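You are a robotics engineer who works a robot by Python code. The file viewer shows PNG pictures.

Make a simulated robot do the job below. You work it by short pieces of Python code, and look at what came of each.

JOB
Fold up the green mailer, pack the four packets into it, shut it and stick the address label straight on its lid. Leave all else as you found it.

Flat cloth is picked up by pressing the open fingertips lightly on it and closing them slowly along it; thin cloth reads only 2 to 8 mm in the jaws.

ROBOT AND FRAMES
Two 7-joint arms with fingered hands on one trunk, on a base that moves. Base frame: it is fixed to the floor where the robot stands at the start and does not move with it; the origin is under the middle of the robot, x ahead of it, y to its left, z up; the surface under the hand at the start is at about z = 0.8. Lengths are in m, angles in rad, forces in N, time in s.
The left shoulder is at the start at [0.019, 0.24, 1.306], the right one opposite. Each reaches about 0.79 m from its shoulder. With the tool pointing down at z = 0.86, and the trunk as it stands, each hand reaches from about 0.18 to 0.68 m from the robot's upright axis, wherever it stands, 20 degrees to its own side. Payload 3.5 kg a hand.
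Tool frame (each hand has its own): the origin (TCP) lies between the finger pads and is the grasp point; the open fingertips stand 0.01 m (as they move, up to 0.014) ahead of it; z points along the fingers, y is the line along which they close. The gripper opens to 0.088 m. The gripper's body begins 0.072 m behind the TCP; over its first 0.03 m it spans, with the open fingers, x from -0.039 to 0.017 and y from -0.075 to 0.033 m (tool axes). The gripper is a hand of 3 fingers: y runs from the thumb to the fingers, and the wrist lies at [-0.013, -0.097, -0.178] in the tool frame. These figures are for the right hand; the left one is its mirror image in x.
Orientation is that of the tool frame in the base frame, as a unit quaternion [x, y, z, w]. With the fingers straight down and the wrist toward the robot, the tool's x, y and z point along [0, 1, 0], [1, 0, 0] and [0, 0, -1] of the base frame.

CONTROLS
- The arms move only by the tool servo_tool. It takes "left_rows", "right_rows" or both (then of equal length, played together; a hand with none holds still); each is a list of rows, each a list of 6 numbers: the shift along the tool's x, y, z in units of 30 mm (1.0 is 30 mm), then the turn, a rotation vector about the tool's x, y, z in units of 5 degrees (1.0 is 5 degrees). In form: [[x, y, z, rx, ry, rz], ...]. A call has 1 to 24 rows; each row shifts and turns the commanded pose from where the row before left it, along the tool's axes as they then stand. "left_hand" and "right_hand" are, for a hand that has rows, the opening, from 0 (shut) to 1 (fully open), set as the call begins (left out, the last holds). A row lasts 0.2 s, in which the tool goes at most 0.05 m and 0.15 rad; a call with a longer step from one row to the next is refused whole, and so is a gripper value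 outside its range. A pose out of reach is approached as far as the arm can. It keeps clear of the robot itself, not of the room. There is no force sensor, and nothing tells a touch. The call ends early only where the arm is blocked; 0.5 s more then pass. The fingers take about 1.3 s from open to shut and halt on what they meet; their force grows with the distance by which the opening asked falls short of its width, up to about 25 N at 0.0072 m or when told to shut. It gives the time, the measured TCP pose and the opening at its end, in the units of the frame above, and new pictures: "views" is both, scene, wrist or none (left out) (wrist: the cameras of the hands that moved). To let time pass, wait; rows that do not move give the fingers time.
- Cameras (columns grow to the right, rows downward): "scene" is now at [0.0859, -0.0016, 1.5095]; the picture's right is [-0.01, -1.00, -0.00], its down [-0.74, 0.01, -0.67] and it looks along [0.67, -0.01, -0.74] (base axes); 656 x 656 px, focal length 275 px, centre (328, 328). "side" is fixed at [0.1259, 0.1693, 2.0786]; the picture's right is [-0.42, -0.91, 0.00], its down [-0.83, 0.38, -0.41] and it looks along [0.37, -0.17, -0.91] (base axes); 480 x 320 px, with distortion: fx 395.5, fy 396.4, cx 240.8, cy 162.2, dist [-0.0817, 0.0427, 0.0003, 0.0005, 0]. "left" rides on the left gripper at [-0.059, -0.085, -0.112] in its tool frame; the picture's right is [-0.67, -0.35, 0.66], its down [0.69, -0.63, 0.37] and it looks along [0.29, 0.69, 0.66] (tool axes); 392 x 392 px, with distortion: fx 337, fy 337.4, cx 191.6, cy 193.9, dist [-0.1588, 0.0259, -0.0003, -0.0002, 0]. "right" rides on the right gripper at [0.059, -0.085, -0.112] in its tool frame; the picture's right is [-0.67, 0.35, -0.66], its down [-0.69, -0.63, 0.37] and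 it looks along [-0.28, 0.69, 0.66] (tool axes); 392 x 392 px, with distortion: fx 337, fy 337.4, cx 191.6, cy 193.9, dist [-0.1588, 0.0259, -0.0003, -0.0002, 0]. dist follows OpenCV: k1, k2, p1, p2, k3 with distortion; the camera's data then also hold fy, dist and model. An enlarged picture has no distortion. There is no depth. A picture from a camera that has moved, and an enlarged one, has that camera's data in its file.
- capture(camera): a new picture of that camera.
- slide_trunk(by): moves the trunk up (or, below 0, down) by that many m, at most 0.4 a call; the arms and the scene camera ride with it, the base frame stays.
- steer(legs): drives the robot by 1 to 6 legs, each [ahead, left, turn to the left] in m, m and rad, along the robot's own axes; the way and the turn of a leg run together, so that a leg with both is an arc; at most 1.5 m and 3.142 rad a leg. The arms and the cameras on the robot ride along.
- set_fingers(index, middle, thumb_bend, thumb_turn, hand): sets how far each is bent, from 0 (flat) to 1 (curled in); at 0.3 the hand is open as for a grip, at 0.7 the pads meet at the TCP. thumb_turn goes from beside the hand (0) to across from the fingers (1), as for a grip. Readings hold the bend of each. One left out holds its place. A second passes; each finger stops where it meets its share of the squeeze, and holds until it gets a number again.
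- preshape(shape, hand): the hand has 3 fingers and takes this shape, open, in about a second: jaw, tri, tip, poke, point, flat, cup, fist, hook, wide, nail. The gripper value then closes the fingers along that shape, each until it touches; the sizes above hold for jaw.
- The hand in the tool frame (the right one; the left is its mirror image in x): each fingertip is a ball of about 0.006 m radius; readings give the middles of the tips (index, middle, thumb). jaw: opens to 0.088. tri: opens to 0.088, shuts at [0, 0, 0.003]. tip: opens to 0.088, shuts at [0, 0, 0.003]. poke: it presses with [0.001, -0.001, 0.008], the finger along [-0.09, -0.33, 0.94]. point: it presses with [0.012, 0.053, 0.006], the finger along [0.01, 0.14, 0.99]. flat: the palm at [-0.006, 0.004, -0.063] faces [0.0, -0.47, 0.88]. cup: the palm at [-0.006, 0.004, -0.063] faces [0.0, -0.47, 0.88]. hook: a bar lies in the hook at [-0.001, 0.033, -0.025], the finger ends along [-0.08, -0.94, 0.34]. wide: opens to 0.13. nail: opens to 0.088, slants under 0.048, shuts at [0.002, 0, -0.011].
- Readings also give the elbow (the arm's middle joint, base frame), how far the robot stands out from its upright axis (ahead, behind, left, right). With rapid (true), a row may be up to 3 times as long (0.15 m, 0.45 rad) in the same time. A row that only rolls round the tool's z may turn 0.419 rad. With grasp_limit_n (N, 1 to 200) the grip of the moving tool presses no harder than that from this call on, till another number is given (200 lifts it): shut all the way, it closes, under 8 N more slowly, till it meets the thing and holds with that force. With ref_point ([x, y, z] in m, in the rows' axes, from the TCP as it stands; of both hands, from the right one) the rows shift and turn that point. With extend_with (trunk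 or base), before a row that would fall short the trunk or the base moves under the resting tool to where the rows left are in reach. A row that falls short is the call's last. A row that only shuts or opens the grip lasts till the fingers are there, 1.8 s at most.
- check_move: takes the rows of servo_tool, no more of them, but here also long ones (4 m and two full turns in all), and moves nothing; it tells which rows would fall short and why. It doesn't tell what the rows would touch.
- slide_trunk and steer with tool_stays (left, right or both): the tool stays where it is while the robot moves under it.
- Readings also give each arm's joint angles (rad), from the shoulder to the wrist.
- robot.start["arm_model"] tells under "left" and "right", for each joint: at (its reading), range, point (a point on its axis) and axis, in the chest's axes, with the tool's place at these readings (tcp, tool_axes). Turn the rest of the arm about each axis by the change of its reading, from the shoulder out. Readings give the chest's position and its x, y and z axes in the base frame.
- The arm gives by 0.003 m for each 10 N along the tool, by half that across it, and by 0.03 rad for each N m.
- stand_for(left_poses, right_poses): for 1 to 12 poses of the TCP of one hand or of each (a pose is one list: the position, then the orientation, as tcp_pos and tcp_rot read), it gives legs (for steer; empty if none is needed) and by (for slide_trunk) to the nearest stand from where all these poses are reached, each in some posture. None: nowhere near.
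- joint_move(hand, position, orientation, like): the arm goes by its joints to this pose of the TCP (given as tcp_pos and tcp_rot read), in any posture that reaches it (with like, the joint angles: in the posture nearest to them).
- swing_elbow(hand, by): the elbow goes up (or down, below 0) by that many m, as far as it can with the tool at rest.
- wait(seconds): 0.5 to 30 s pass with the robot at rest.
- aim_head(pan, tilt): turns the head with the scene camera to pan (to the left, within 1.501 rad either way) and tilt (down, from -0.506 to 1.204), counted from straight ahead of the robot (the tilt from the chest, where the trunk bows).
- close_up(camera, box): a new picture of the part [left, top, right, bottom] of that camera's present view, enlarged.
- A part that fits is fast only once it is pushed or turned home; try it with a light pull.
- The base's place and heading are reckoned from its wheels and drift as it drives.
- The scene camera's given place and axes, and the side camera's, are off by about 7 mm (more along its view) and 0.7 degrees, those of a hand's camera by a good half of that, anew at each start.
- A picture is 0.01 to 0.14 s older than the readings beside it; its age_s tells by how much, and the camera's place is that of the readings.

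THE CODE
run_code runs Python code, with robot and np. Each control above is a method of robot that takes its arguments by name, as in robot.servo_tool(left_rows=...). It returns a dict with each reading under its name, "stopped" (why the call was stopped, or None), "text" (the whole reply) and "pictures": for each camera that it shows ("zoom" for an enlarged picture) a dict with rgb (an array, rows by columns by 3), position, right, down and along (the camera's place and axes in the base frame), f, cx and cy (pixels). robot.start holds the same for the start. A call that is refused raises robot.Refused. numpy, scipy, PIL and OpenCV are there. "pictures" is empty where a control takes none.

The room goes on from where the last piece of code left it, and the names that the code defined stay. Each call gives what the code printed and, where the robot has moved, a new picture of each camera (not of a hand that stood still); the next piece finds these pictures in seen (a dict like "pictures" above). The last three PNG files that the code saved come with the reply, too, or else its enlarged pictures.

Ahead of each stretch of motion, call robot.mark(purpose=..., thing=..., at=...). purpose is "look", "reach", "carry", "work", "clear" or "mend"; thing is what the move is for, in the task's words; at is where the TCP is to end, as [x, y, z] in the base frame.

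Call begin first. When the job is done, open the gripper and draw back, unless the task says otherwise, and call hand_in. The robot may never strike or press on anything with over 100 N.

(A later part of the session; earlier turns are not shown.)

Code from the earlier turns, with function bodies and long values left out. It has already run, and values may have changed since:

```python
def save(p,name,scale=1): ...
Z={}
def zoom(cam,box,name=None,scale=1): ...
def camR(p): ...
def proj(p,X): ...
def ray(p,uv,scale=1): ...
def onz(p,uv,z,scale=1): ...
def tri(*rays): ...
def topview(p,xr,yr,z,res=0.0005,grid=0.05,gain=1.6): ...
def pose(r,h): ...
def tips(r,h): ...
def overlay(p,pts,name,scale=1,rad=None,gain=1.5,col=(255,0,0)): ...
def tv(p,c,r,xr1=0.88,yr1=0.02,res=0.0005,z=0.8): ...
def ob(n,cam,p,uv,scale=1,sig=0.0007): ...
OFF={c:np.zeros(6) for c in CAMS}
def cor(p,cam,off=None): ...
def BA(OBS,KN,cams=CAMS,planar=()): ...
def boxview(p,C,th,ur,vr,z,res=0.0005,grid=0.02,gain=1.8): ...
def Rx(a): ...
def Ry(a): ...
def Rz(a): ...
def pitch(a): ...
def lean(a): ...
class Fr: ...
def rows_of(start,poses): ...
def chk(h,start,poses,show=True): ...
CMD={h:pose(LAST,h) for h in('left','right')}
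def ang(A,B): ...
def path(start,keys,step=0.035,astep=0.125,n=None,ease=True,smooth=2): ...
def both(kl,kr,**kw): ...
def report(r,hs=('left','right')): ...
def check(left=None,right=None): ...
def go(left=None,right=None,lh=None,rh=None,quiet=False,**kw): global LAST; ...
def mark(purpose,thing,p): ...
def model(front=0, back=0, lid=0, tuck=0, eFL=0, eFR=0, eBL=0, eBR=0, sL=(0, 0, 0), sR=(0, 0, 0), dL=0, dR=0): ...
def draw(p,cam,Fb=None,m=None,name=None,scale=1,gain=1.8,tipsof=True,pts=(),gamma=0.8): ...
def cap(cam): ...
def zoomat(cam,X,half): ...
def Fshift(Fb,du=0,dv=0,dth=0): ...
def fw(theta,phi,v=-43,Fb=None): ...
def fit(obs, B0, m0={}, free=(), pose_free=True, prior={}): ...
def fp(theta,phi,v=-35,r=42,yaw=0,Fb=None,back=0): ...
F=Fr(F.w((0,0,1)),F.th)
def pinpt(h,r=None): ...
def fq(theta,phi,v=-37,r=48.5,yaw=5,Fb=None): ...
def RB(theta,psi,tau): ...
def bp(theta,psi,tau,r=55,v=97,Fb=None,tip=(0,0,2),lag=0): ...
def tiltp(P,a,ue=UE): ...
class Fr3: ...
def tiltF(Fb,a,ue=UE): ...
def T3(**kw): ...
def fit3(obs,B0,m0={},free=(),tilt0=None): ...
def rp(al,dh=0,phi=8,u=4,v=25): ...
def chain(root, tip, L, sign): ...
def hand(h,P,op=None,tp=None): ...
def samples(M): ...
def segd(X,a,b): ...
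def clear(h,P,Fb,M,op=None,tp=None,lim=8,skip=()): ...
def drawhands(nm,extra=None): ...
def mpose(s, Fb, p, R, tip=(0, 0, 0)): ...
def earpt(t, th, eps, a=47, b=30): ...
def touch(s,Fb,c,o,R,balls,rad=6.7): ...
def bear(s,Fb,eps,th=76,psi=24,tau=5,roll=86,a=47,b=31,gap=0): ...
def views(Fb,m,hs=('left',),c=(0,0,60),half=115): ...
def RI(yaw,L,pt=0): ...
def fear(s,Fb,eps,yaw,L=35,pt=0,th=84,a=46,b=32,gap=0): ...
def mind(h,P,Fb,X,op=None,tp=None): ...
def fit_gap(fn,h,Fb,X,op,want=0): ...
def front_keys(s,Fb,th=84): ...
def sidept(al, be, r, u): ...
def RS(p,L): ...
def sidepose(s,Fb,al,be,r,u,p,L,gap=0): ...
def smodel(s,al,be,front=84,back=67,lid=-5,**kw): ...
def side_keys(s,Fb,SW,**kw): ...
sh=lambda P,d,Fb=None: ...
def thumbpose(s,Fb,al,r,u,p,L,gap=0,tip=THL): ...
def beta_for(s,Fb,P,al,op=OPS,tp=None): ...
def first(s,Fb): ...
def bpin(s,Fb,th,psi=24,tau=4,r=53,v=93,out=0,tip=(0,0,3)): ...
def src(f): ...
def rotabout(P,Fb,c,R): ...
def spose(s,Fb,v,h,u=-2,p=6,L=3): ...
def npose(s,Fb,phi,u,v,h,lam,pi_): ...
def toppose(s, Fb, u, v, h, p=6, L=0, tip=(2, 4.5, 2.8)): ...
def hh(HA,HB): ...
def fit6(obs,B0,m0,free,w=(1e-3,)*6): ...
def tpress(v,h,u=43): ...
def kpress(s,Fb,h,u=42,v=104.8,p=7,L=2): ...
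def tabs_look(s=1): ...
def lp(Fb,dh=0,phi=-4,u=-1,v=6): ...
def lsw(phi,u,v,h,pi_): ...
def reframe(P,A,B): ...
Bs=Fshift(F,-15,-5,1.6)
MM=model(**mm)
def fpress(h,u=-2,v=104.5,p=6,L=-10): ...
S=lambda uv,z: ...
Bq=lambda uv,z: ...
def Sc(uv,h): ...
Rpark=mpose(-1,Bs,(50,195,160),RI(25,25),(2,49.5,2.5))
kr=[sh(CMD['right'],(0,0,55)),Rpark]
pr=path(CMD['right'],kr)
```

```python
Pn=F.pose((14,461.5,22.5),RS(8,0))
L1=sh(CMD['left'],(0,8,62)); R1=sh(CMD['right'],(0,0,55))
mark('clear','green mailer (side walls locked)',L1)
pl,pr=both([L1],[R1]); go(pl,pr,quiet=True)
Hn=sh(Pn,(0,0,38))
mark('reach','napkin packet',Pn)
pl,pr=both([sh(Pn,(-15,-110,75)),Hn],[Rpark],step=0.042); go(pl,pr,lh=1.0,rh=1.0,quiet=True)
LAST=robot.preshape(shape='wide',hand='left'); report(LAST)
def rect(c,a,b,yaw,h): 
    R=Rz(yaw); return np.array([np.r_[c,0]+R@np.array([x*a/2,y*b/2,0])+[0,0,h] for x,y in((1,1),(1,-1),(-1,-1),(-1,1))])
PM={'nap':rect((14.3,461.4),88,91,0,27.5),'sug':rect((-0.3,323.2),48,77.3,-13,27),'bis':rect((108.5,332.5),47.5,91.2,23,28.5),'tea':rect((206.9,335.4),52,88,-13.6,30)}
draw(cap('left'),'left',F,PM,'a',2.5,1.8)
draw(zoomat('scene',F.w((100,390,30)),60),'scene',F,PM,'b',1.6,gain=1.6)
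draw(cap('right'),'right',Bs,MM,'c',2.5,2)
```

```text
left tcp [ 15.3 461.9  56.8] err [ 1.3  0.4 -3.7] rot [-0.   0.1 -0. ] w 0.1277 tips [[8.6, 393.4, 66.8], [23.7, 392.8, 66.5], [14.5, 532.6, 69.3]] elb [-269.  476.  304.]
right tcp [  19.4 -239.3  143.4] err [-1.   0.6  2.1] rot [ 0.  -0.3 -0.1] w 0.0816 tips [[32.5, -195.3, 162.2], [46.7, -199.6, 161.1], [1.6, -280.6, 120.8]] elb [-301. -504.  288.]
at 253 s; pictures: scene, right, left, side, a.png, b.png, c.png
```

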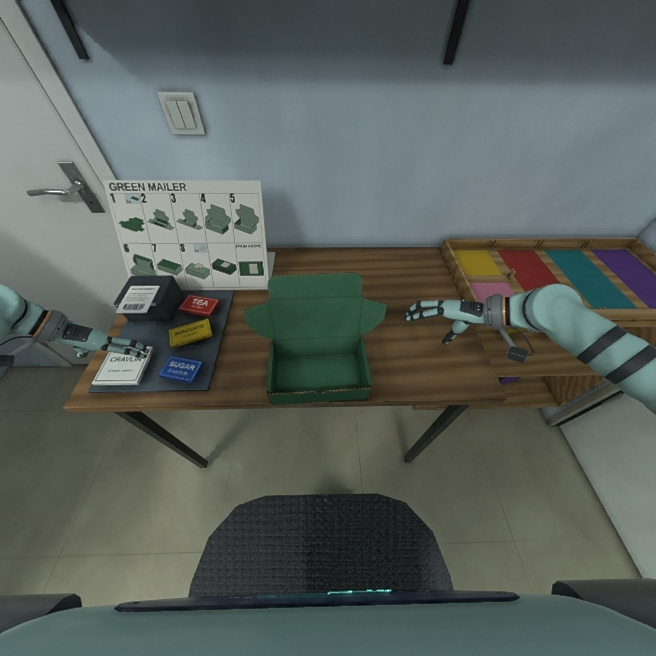

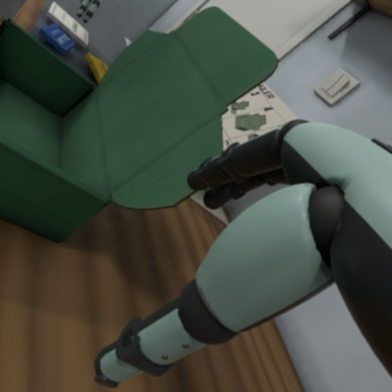

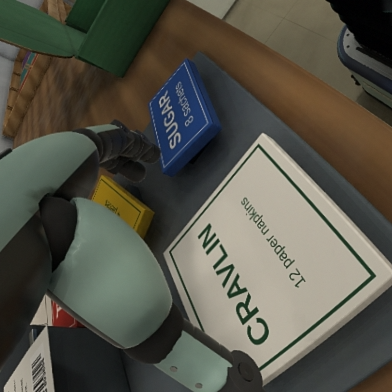

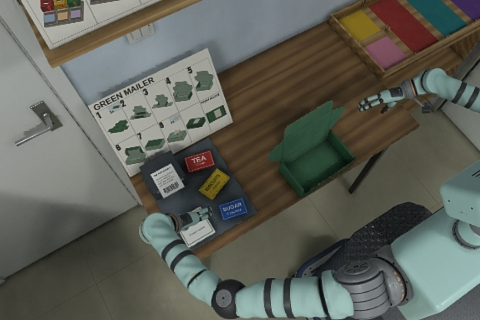

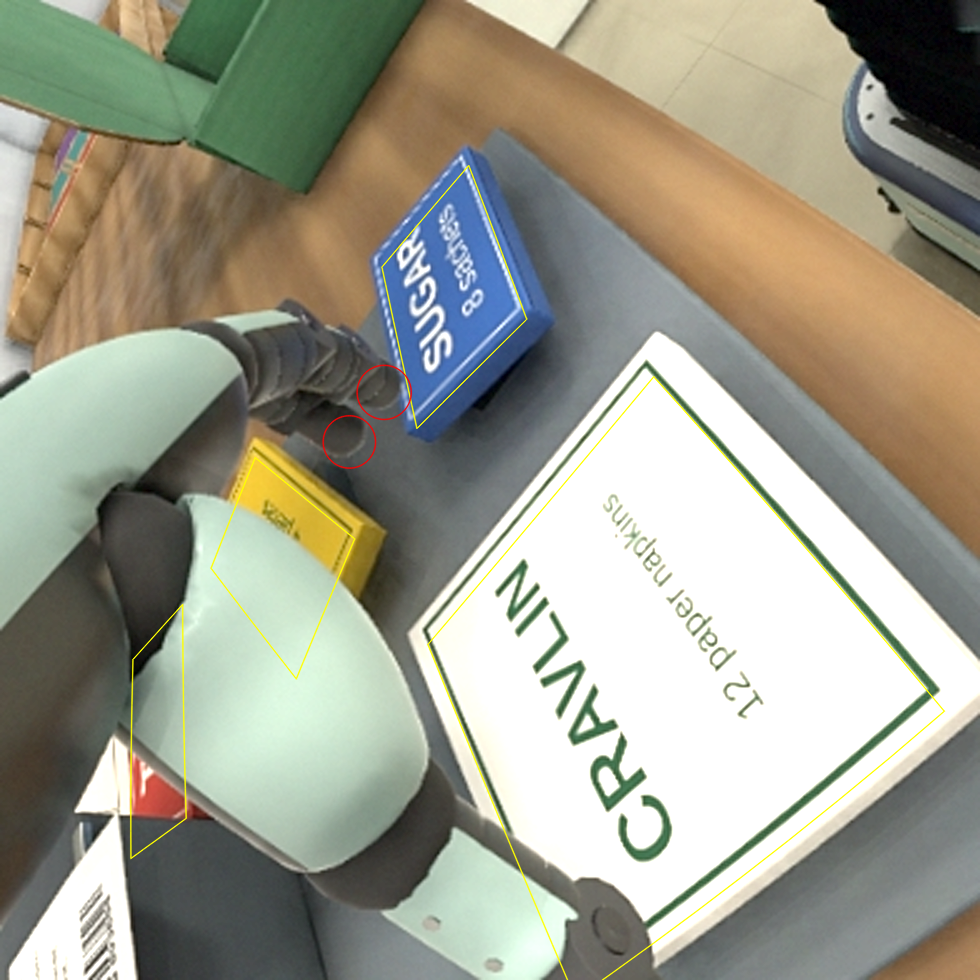

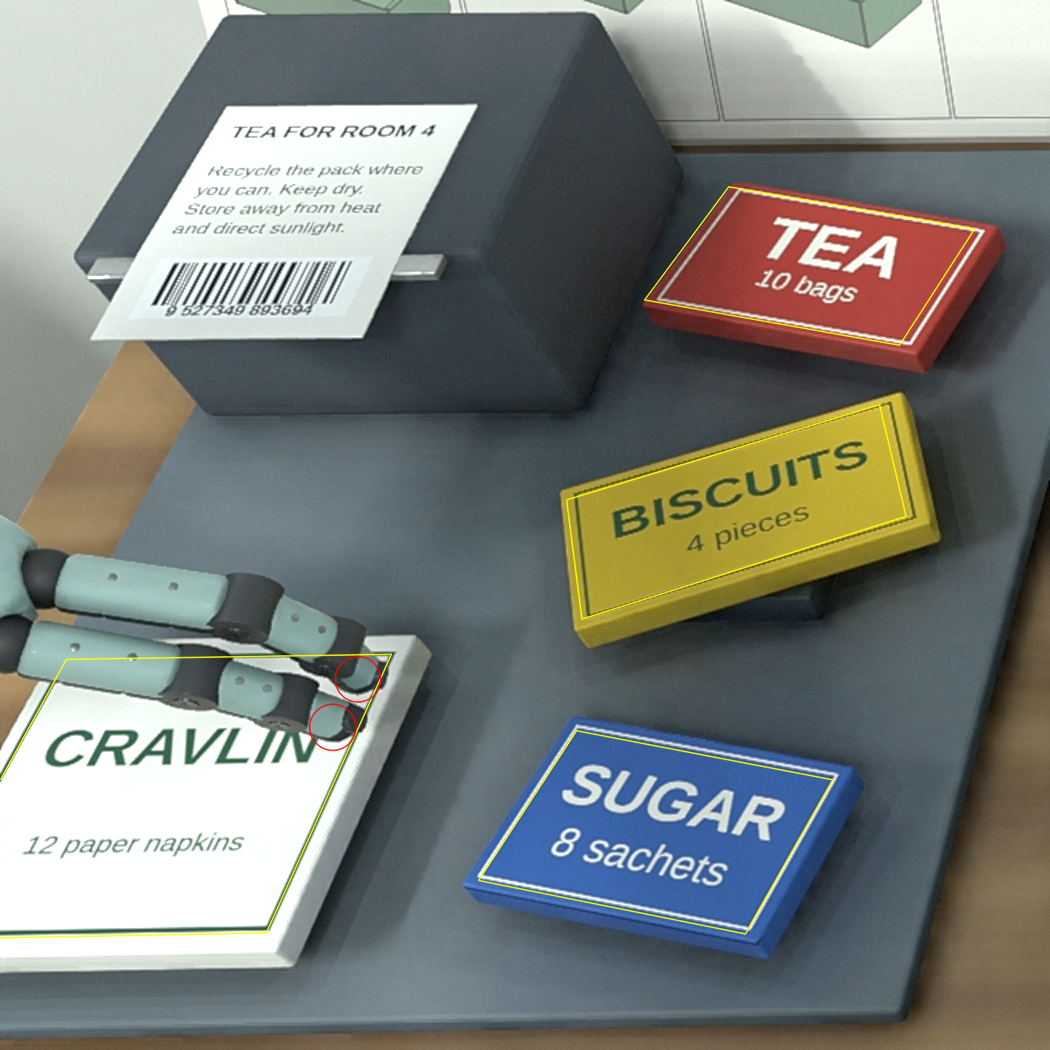

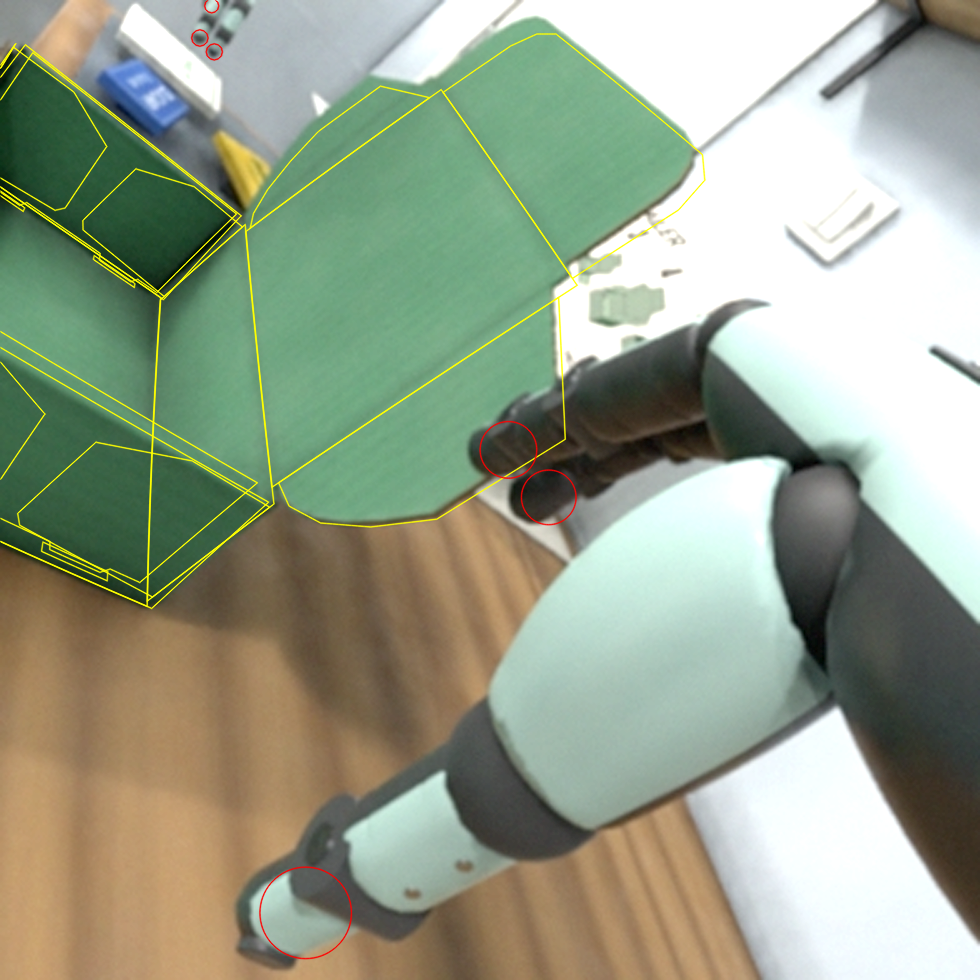

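```python
Zb=dict(Z['b']); Za=dict(Z['a'])
Pn=F.pose((13,460.5,24),RS(8,0))
go(path(CMD['left'],[Pn],step=0.012),None,lh=0.9)
draw(cap('left'),'left',F,PM,'a',2.5,1.6)
draw(zoomat('scene',F.w((14,460,30)),36),'scene',F,PM,'b',1.6,gain=1.6)
Bq=lambda uv,z:np.round(F.b(onz(cor(Zb,'scene'),uv,z,Zb['scale'])),1)
for nm,top,bot in (('tea',(921,353),(924,372)),('bis',(578,630),(589,648)),('sug',(760,943),(768,958))):
    print(nm,[ (h,Bq(top,0.8+h/1000)[:2].tolist()) for h in (27,30)],[ (h,Bq(bot,0.8+h/1000)[:2].tolist()) for h in (14,17)])
```

```text
left tcp [ 13.1 460.2  21.8] err [ 0.1 -0.3 -2.2] rot [-0.1  0.1 -0. ] w 0.1183 tips [[8.1, 400.5, 26.6], [21.8, 398.9, 28.0], [12.7, 519.9, 27.7]] elb [-262.  466.  288.]
tea [(27, [170.6, 292.9]), (30, [167.9, 291.4])] [(14, [173.9, 296.9]), (17, [171.3, 295.4])]
bis [(27, [66.1, 366.2]), (30, [64.0, 364.2])] [(14, [68.7, 369.4]), (17, [66.6, 367.5])]
sug [(27, [-35.1, 286.5]), (30, [-36.7, 284.9])] [(14, [-32.8, 289.8]), (17, [-34.3, 288.3])]
at 259 s; pictures: scene, left, side, a.png, b.png
```

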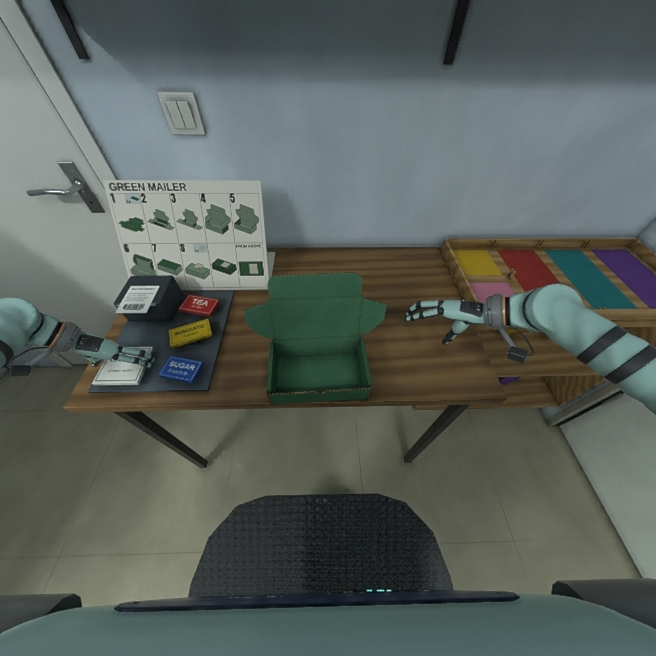

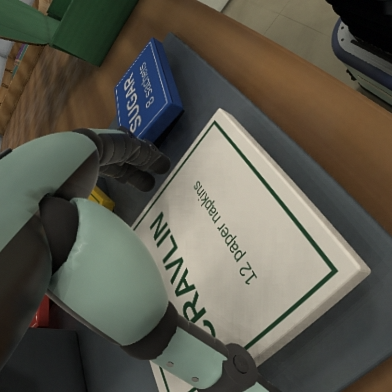

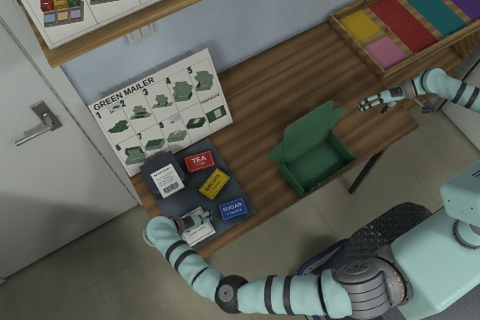

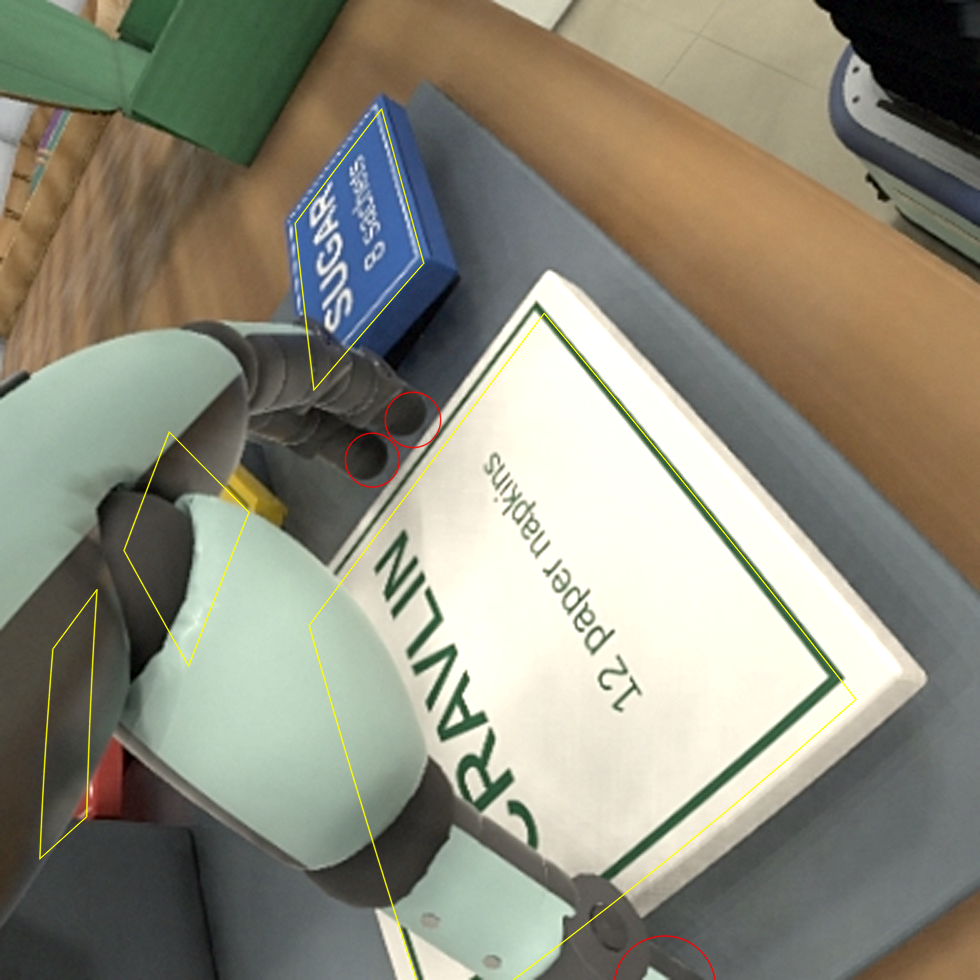

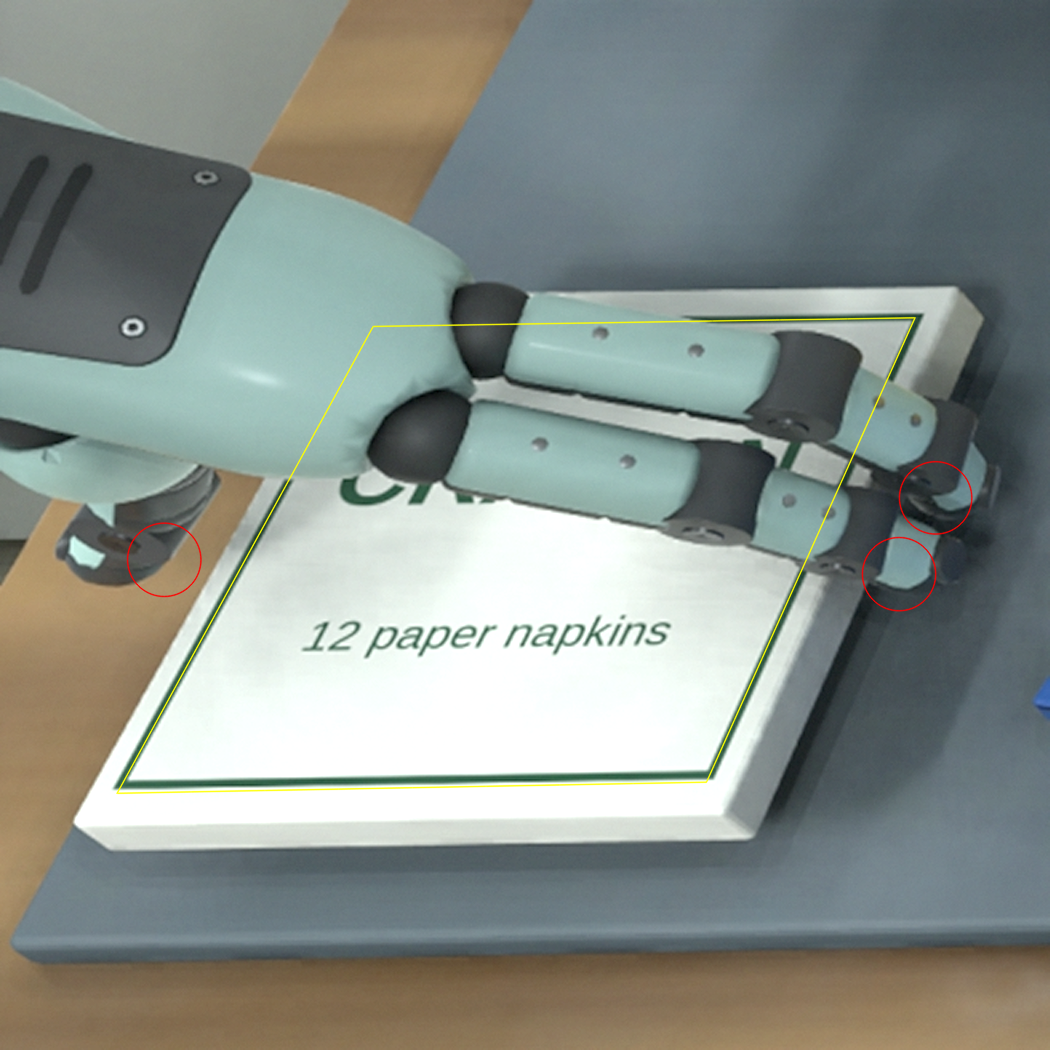

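```python
Pn=F.pose((13.5,460.5,20),RS(8,0))
go([Pn,Pn],None,quiet=True)
r=go([Pn],None,lh=0.0,grasp_limit_n=10)
draw(cap('left'),'left',F,PM,'a',2.5,1.6)
draw(zoomat('scene',F.w((14,460,30)),36),'scene',F,PM,'b',1.6,gain=1.6)
draw(zoomat('right',F.w((14,440,24)),22),'right',F,PM,'c',2.5,1.6)
```

```text
left tcp [ 14.3 459.4  18.8] err [ 0.8 -1.1 -1.2] rot [-0. -0. -0.] w 0.1019 tips [[8.3, 404.2, 18.7], [23.2, 406.6, 17.8], [13.7, 519.5, 22.1]] elb [-260.  463.  285.]
at 268 s; pictures: scene, left, side, a.png, b.png, c.png
```

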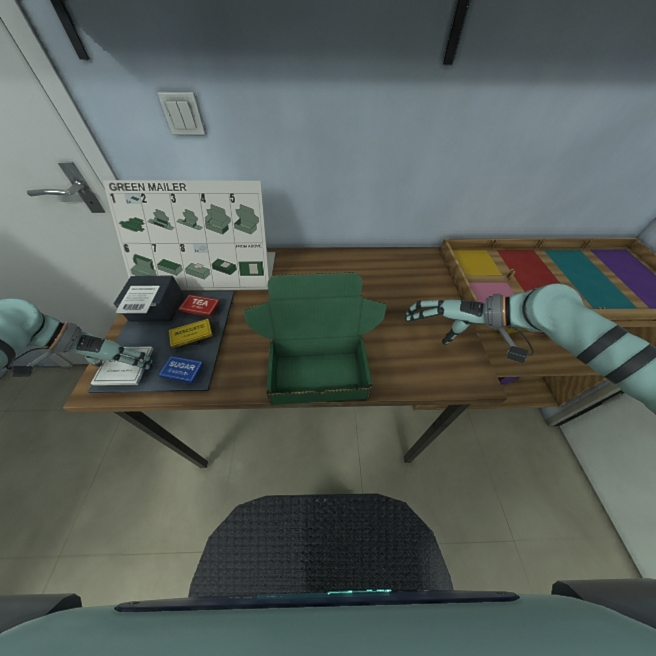

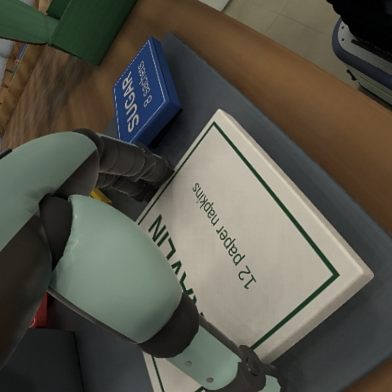

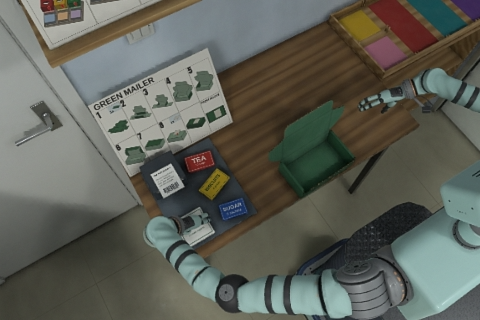

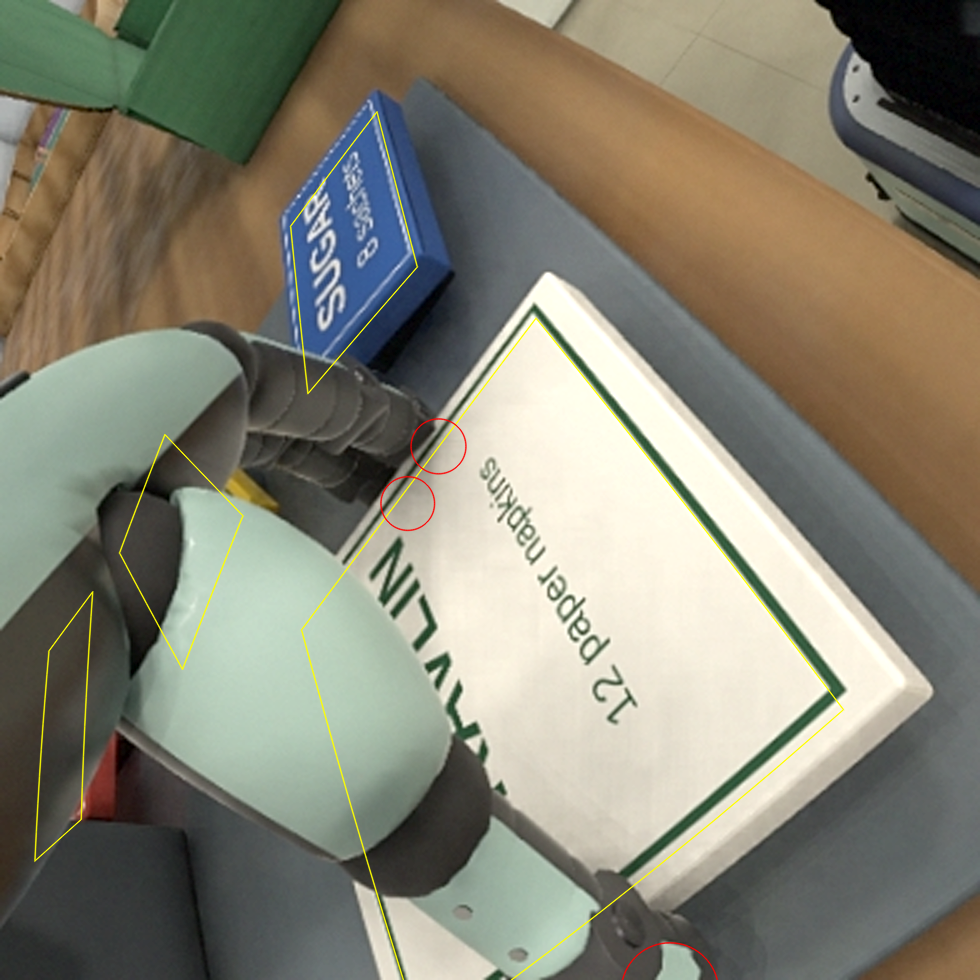

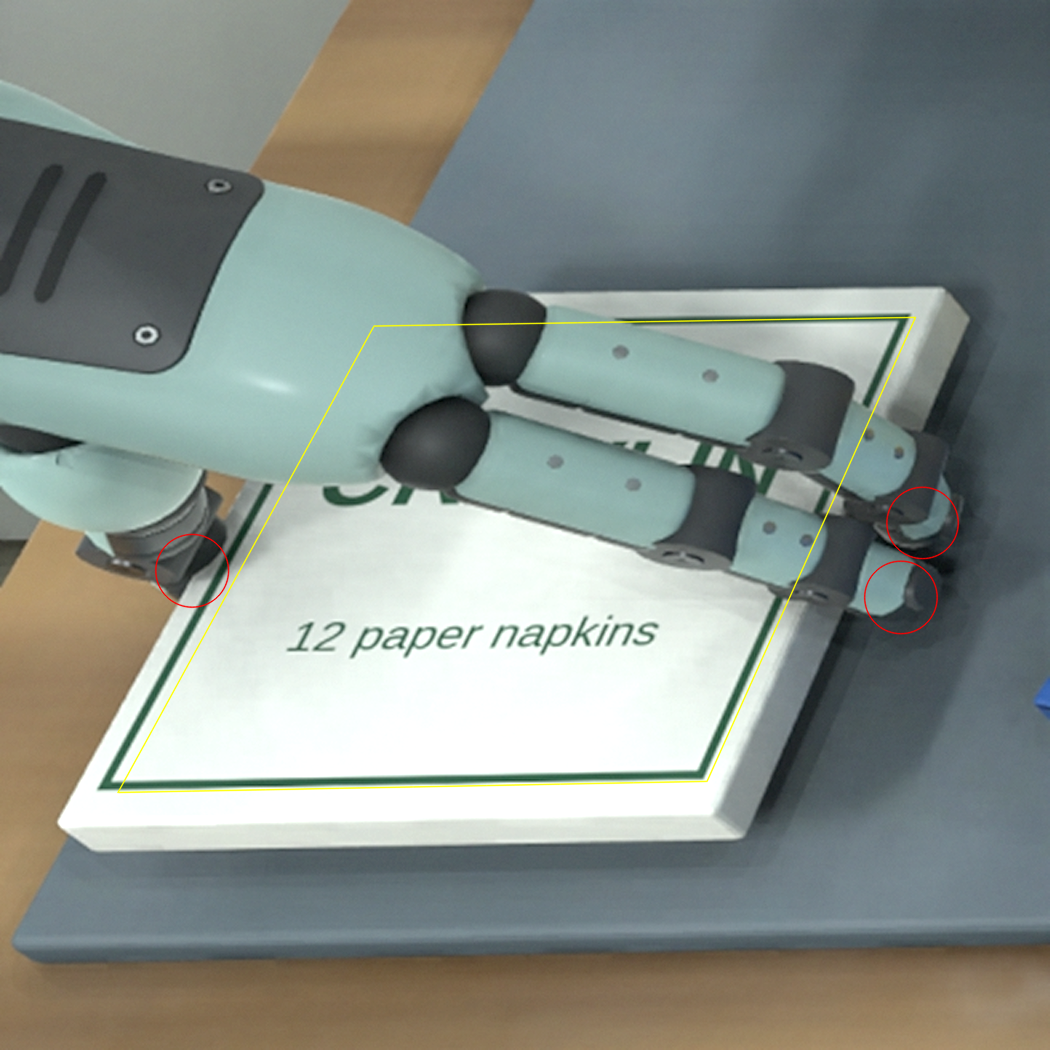

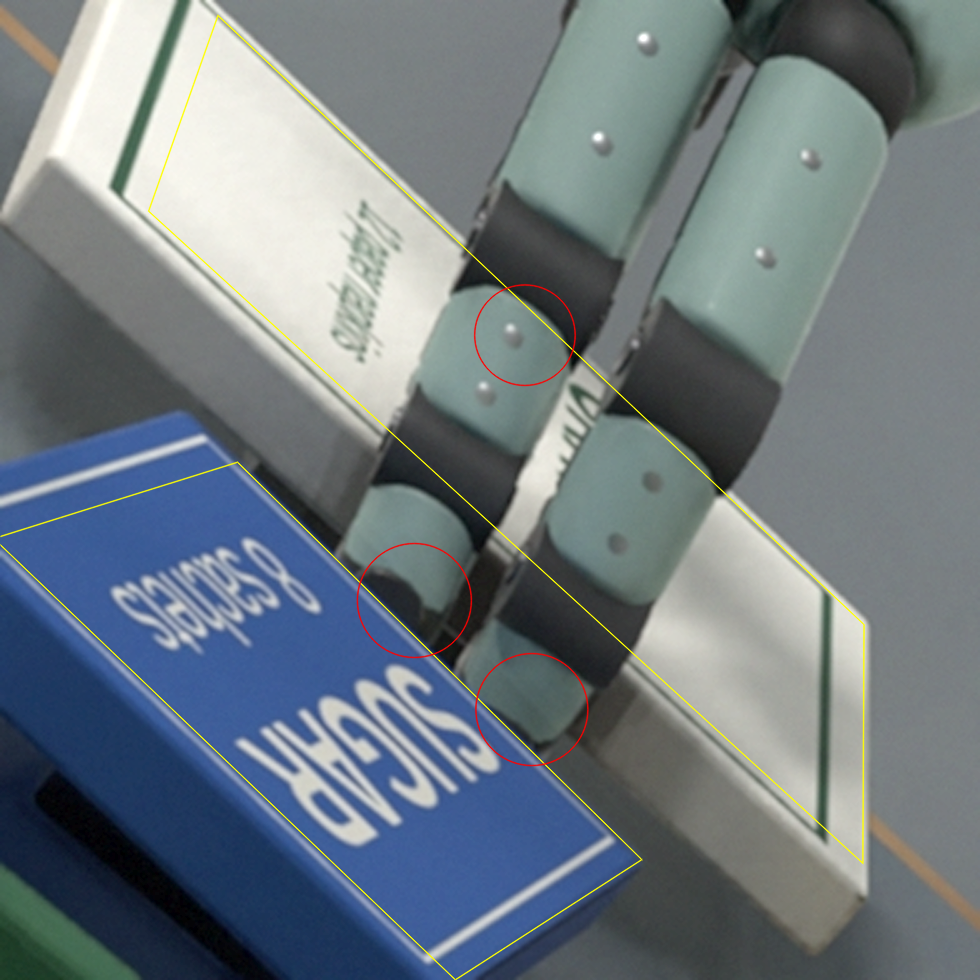

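```python
draw(zoomat('scene',Bs.w((20,0,95)),78),'scene',None,None,'b',1.6,gain=2.0,tipsof=False)
draw(zoomat('right',Bs.w((30,-20,70)),150),'right',None,None,'c',2.5,2.5,tipsof=False)
```

```text
at 273 s; pictures: b.png, c.png
```

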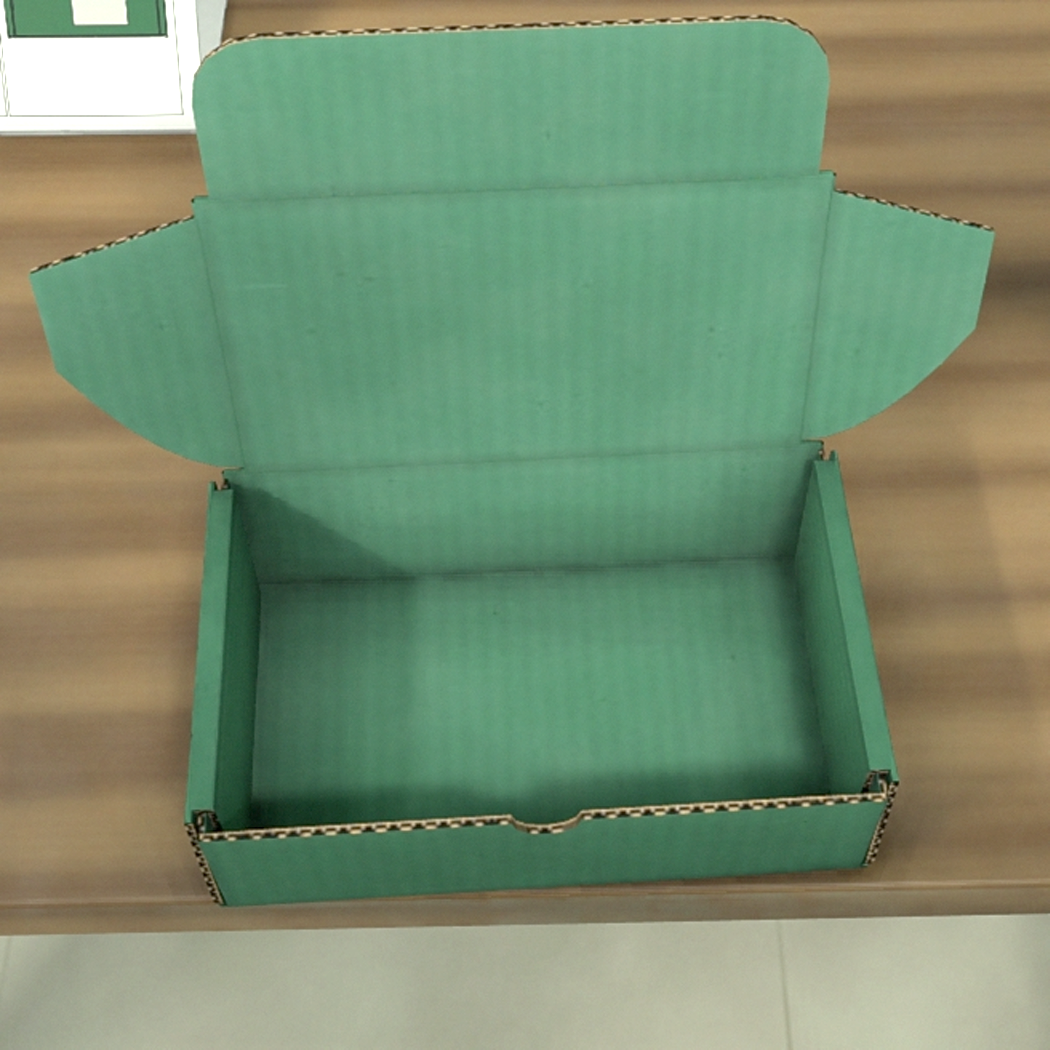

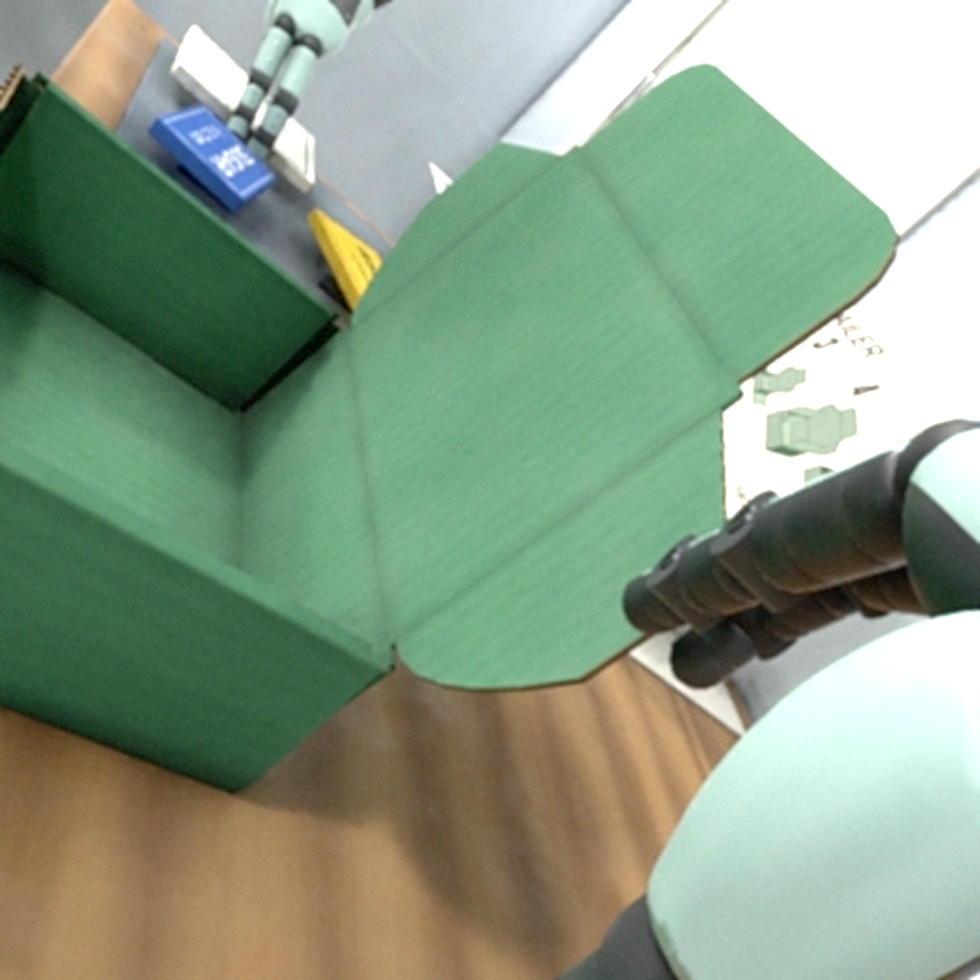

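```python
mm=dict(front=86,back=85,lid=-3,tuck=0,eFL=90,eFR=90,eBL=90,eBR=90,sL=(90,90,90),sR=(90,90,90),dL=0,dR=0)
obs=[('b',(200,837),'front',5),('b',(885,796),'front',1),('b',(510,820),'front',4),('b',(583,816),'front',2),
('b',(188,824),'oL',3),('b',(897,781),'oR',3),('b',(219,902),'oL',0),('b',(870,863),'oR',0),
('b',(223,469),'back',2),('b',(822,441),'back',1),('b',(193,198),'lid',2),('b',(834,172),'lid',1),('b',(30,271),'dL',5),('b',(993,229),'dR',5),
('c',(741,394),'lid',1),('c',(579,146),'lid',2),('c',(236,791),'oR',1),('c',(585,680),'dR',4),('c',(500,143),'dL',5)]
Bs,mm=fit(obs,Bs,mm,free=('front','back','lid','dL','dR')); MM=model(**mm)
draw(Z['b'],'scene',Bs,MM,'b2',1.6,gain=2.0,tipsof=False)
```

```text
box in F [-13.6  -5.3   0. ] yaw 2.39 {'front': np.float64(84.5), 'back': np.float64(84.2), 'lid': np.float64(0.3), 'tuck': np.int64(0), 'eFL': np.int64(90), 'eFR': np.int64(90), 'eBL': np.int64(90), 'eBR': np.int64(90), 'sL': array([90, 90, 90]), 'sR': array([90, 90, 90]), 'dL': np.float64(1.9), 'dR': np.float64(0.4)} res [[-0.8, 0.2], [0.4, 0.3], [0.0, -0.3], [-0.9, -0.3], [0.5, -0.1], [-1.5, 0.5], [0.8, 2.2], [-1.3, 2.1], [0.1, 0.4], [0.2, -0.0], [0.3, 1.9], [-0.7, 1.8], [-0.6, 2.2], [0.5, 1.4], [1.7, 0.5], [1.3, 0.9], [4.1, 1.3], [1.0, 0.9], [2.9, -0.3]]
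at 273 s; pictures: b2.png
```

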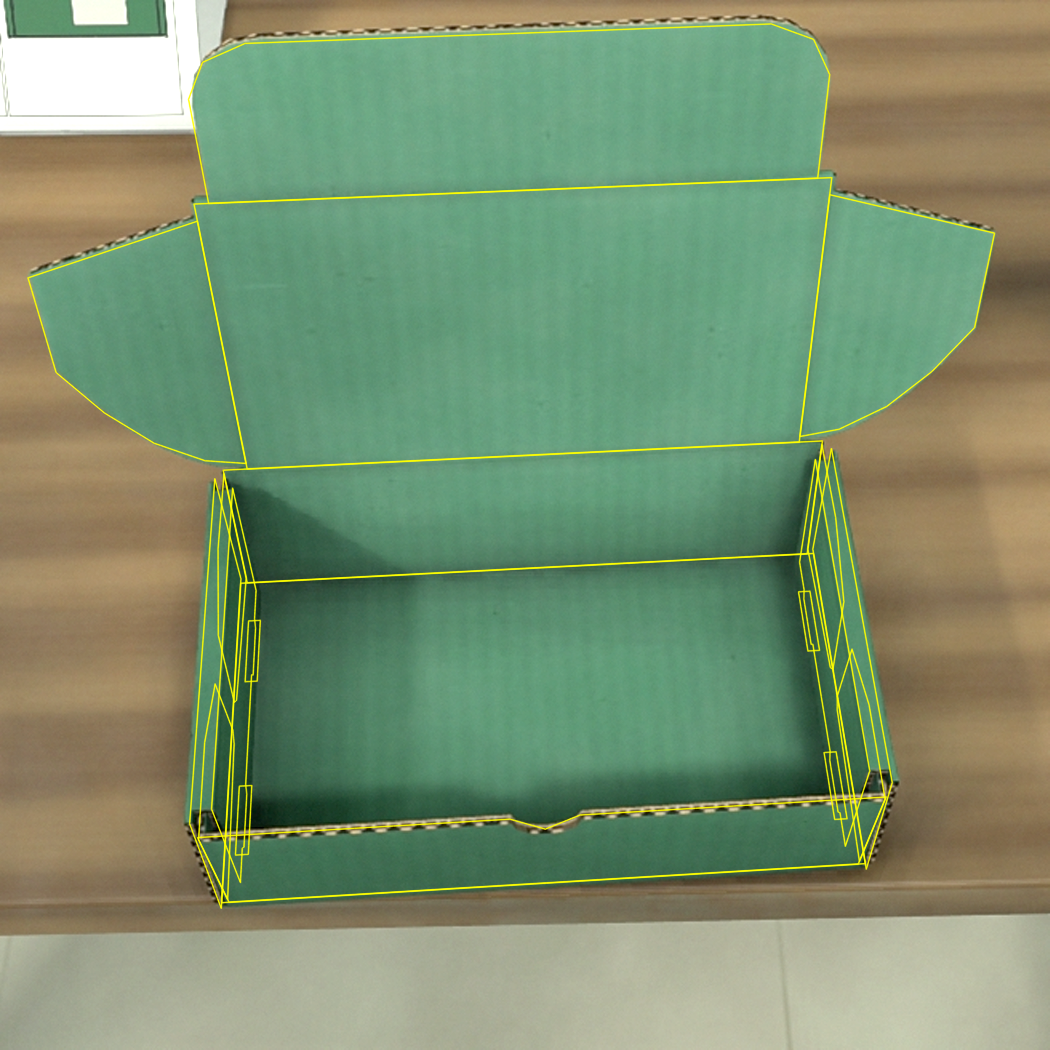

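```python
Pp=Bs.pose((4,-3,7.5),RS(8,2))
mark('carry','napkin packet into the mailer',Pp)
keys=[sh(Pn,(0,0,25)),F.pose((5,390,78),RS(8,0)),Bs.pose((2,190,100),RS(8,0)),Bs.pose((3,25,98),RS(8,1)),Bs.pose((4,-3,80),RS(8,2))]
go(path(CMD['left'],keys,step=0.032),None)
Pl=pose(LAST,'left'); 
NapT=(Pn[1].T@(F.w(rect((14.3,463),98,101,0,27.5))-F.w((14.3,459.4,18.8))).T).T
cur={'nap':Bs.b(Pl[0]+NapT@Pl[1].T)}; print(np.round(cur['nap'],1))
draw(zoomat('scene',Bs.w((0,0,60)),62),'scene',Bs,cur,'b',1.6,gain=1.8)
draw(zoomat('right',Bs.w((0,0,70)),90),'right',Bs,cur,'c',2.5,2)
```

```text
left tcp [-8.6 -6.5 79.4] err [ 1.   1.7 -0.6] rot [-0.3 -0.1  0.1] w 0.0947 tips [[-10.1, -60.5, 80.9], [2.7, -57.6, 79.6], [-11.4, 50.3, 79.1]] elb [-173.  344.  247.]
[[ 53.9  53.1  86. ]
 [ 54.1 -47.8  90. ]
 [-43.9 -48.   89.9]
 [-44.1  52.9  85.9]]
at 281 s; pictures: scene, left, side, b.png, c.png
```

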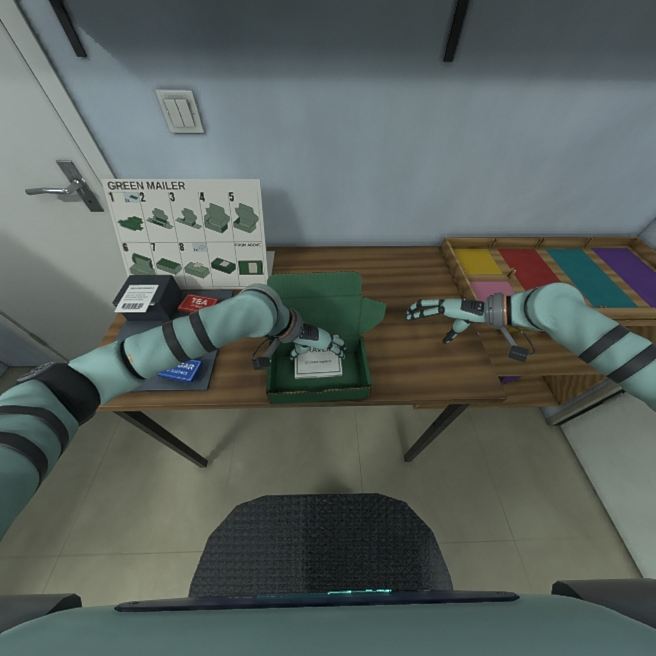

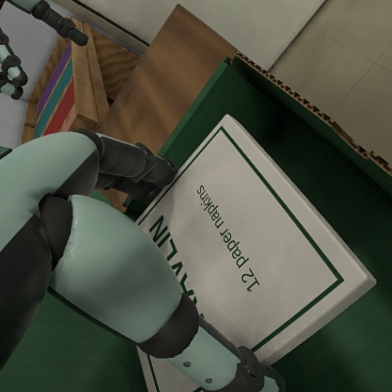

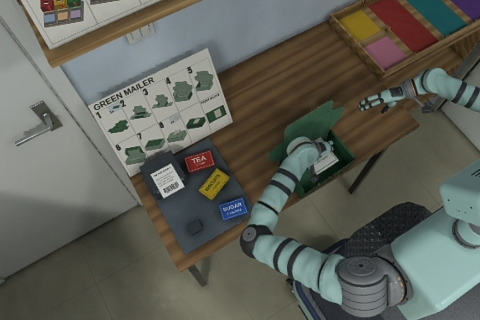

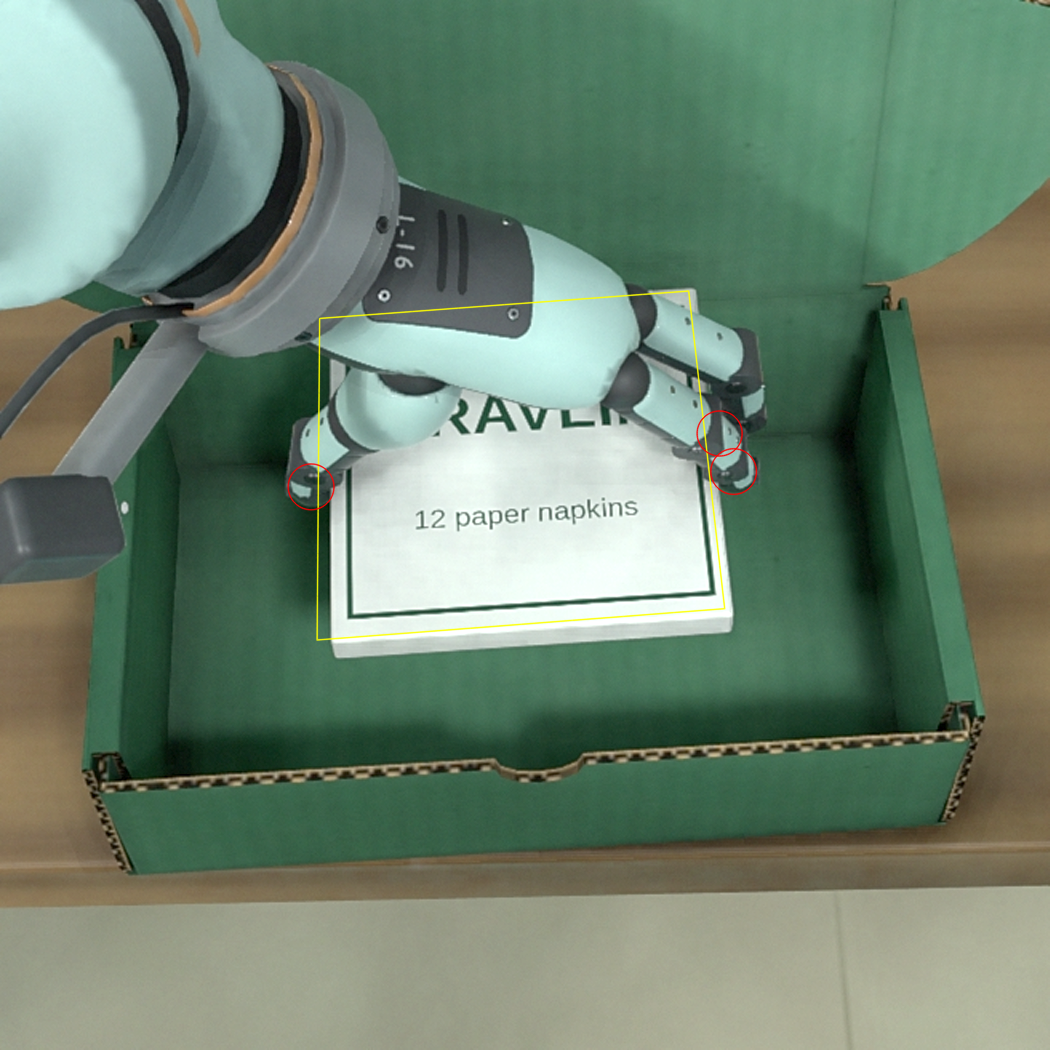

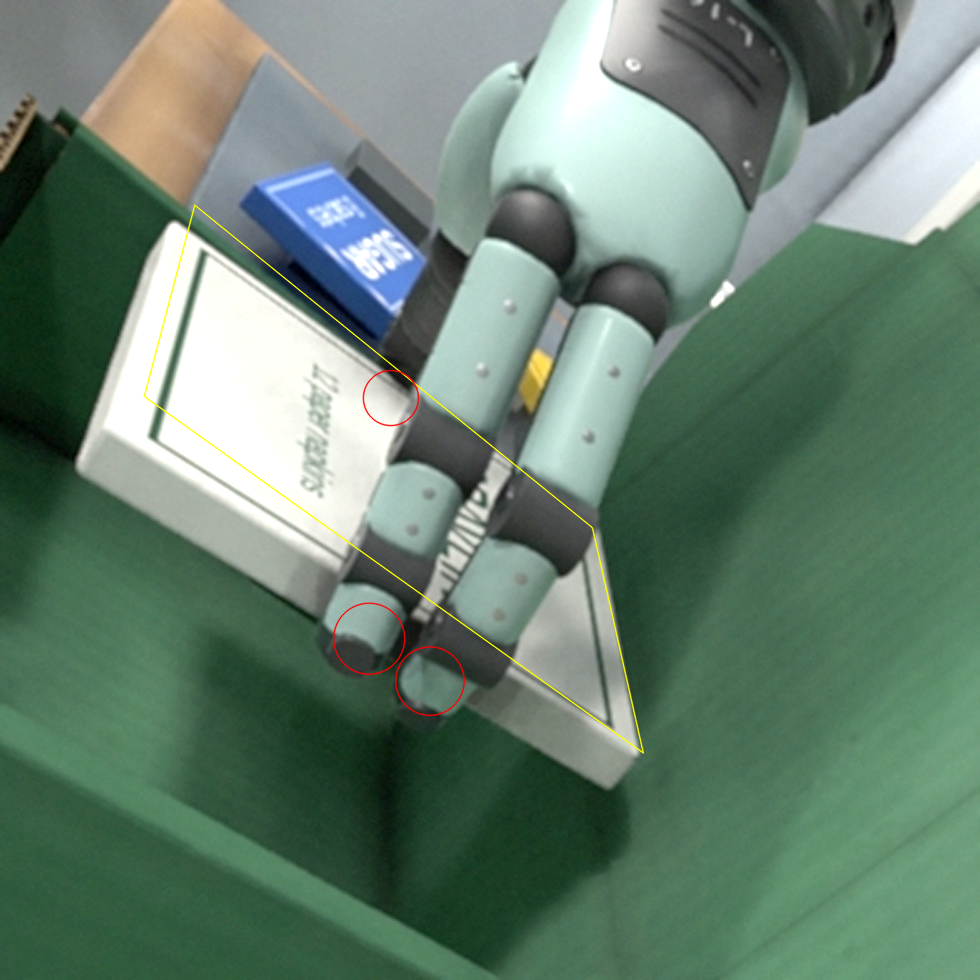

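```python
Pp=Bs.pose((3,-3,8.0),RS(8,2))
pl=path(CMD['left'],[sh(Pp,(0,0,12))],step=0.025)+[sh(Pp,(0,0,5)),Pp]
go(pl,None)
draw(zoomat('scene',Bs.w((0,0,30)),62),'scene',None,None,'b',1.6,gain=1.8)
draw(cap('left'),'left',None,None,'a',2.5,2.5)
```

```text
left tcp [ -9.8 -10.7   8.7] err [ 0.7 -2.5  0.7] rot [-0.1 -0.  -0.1] w 0.0951 tips [[-13.3, -65.3, 10.0], [1.3, -61.8, 8.8], [-12.0, 45.7, 8.9]] elb [-191.  328.  210.]
at 287 s; pictures: scene, left, side, b.png, a.png
```

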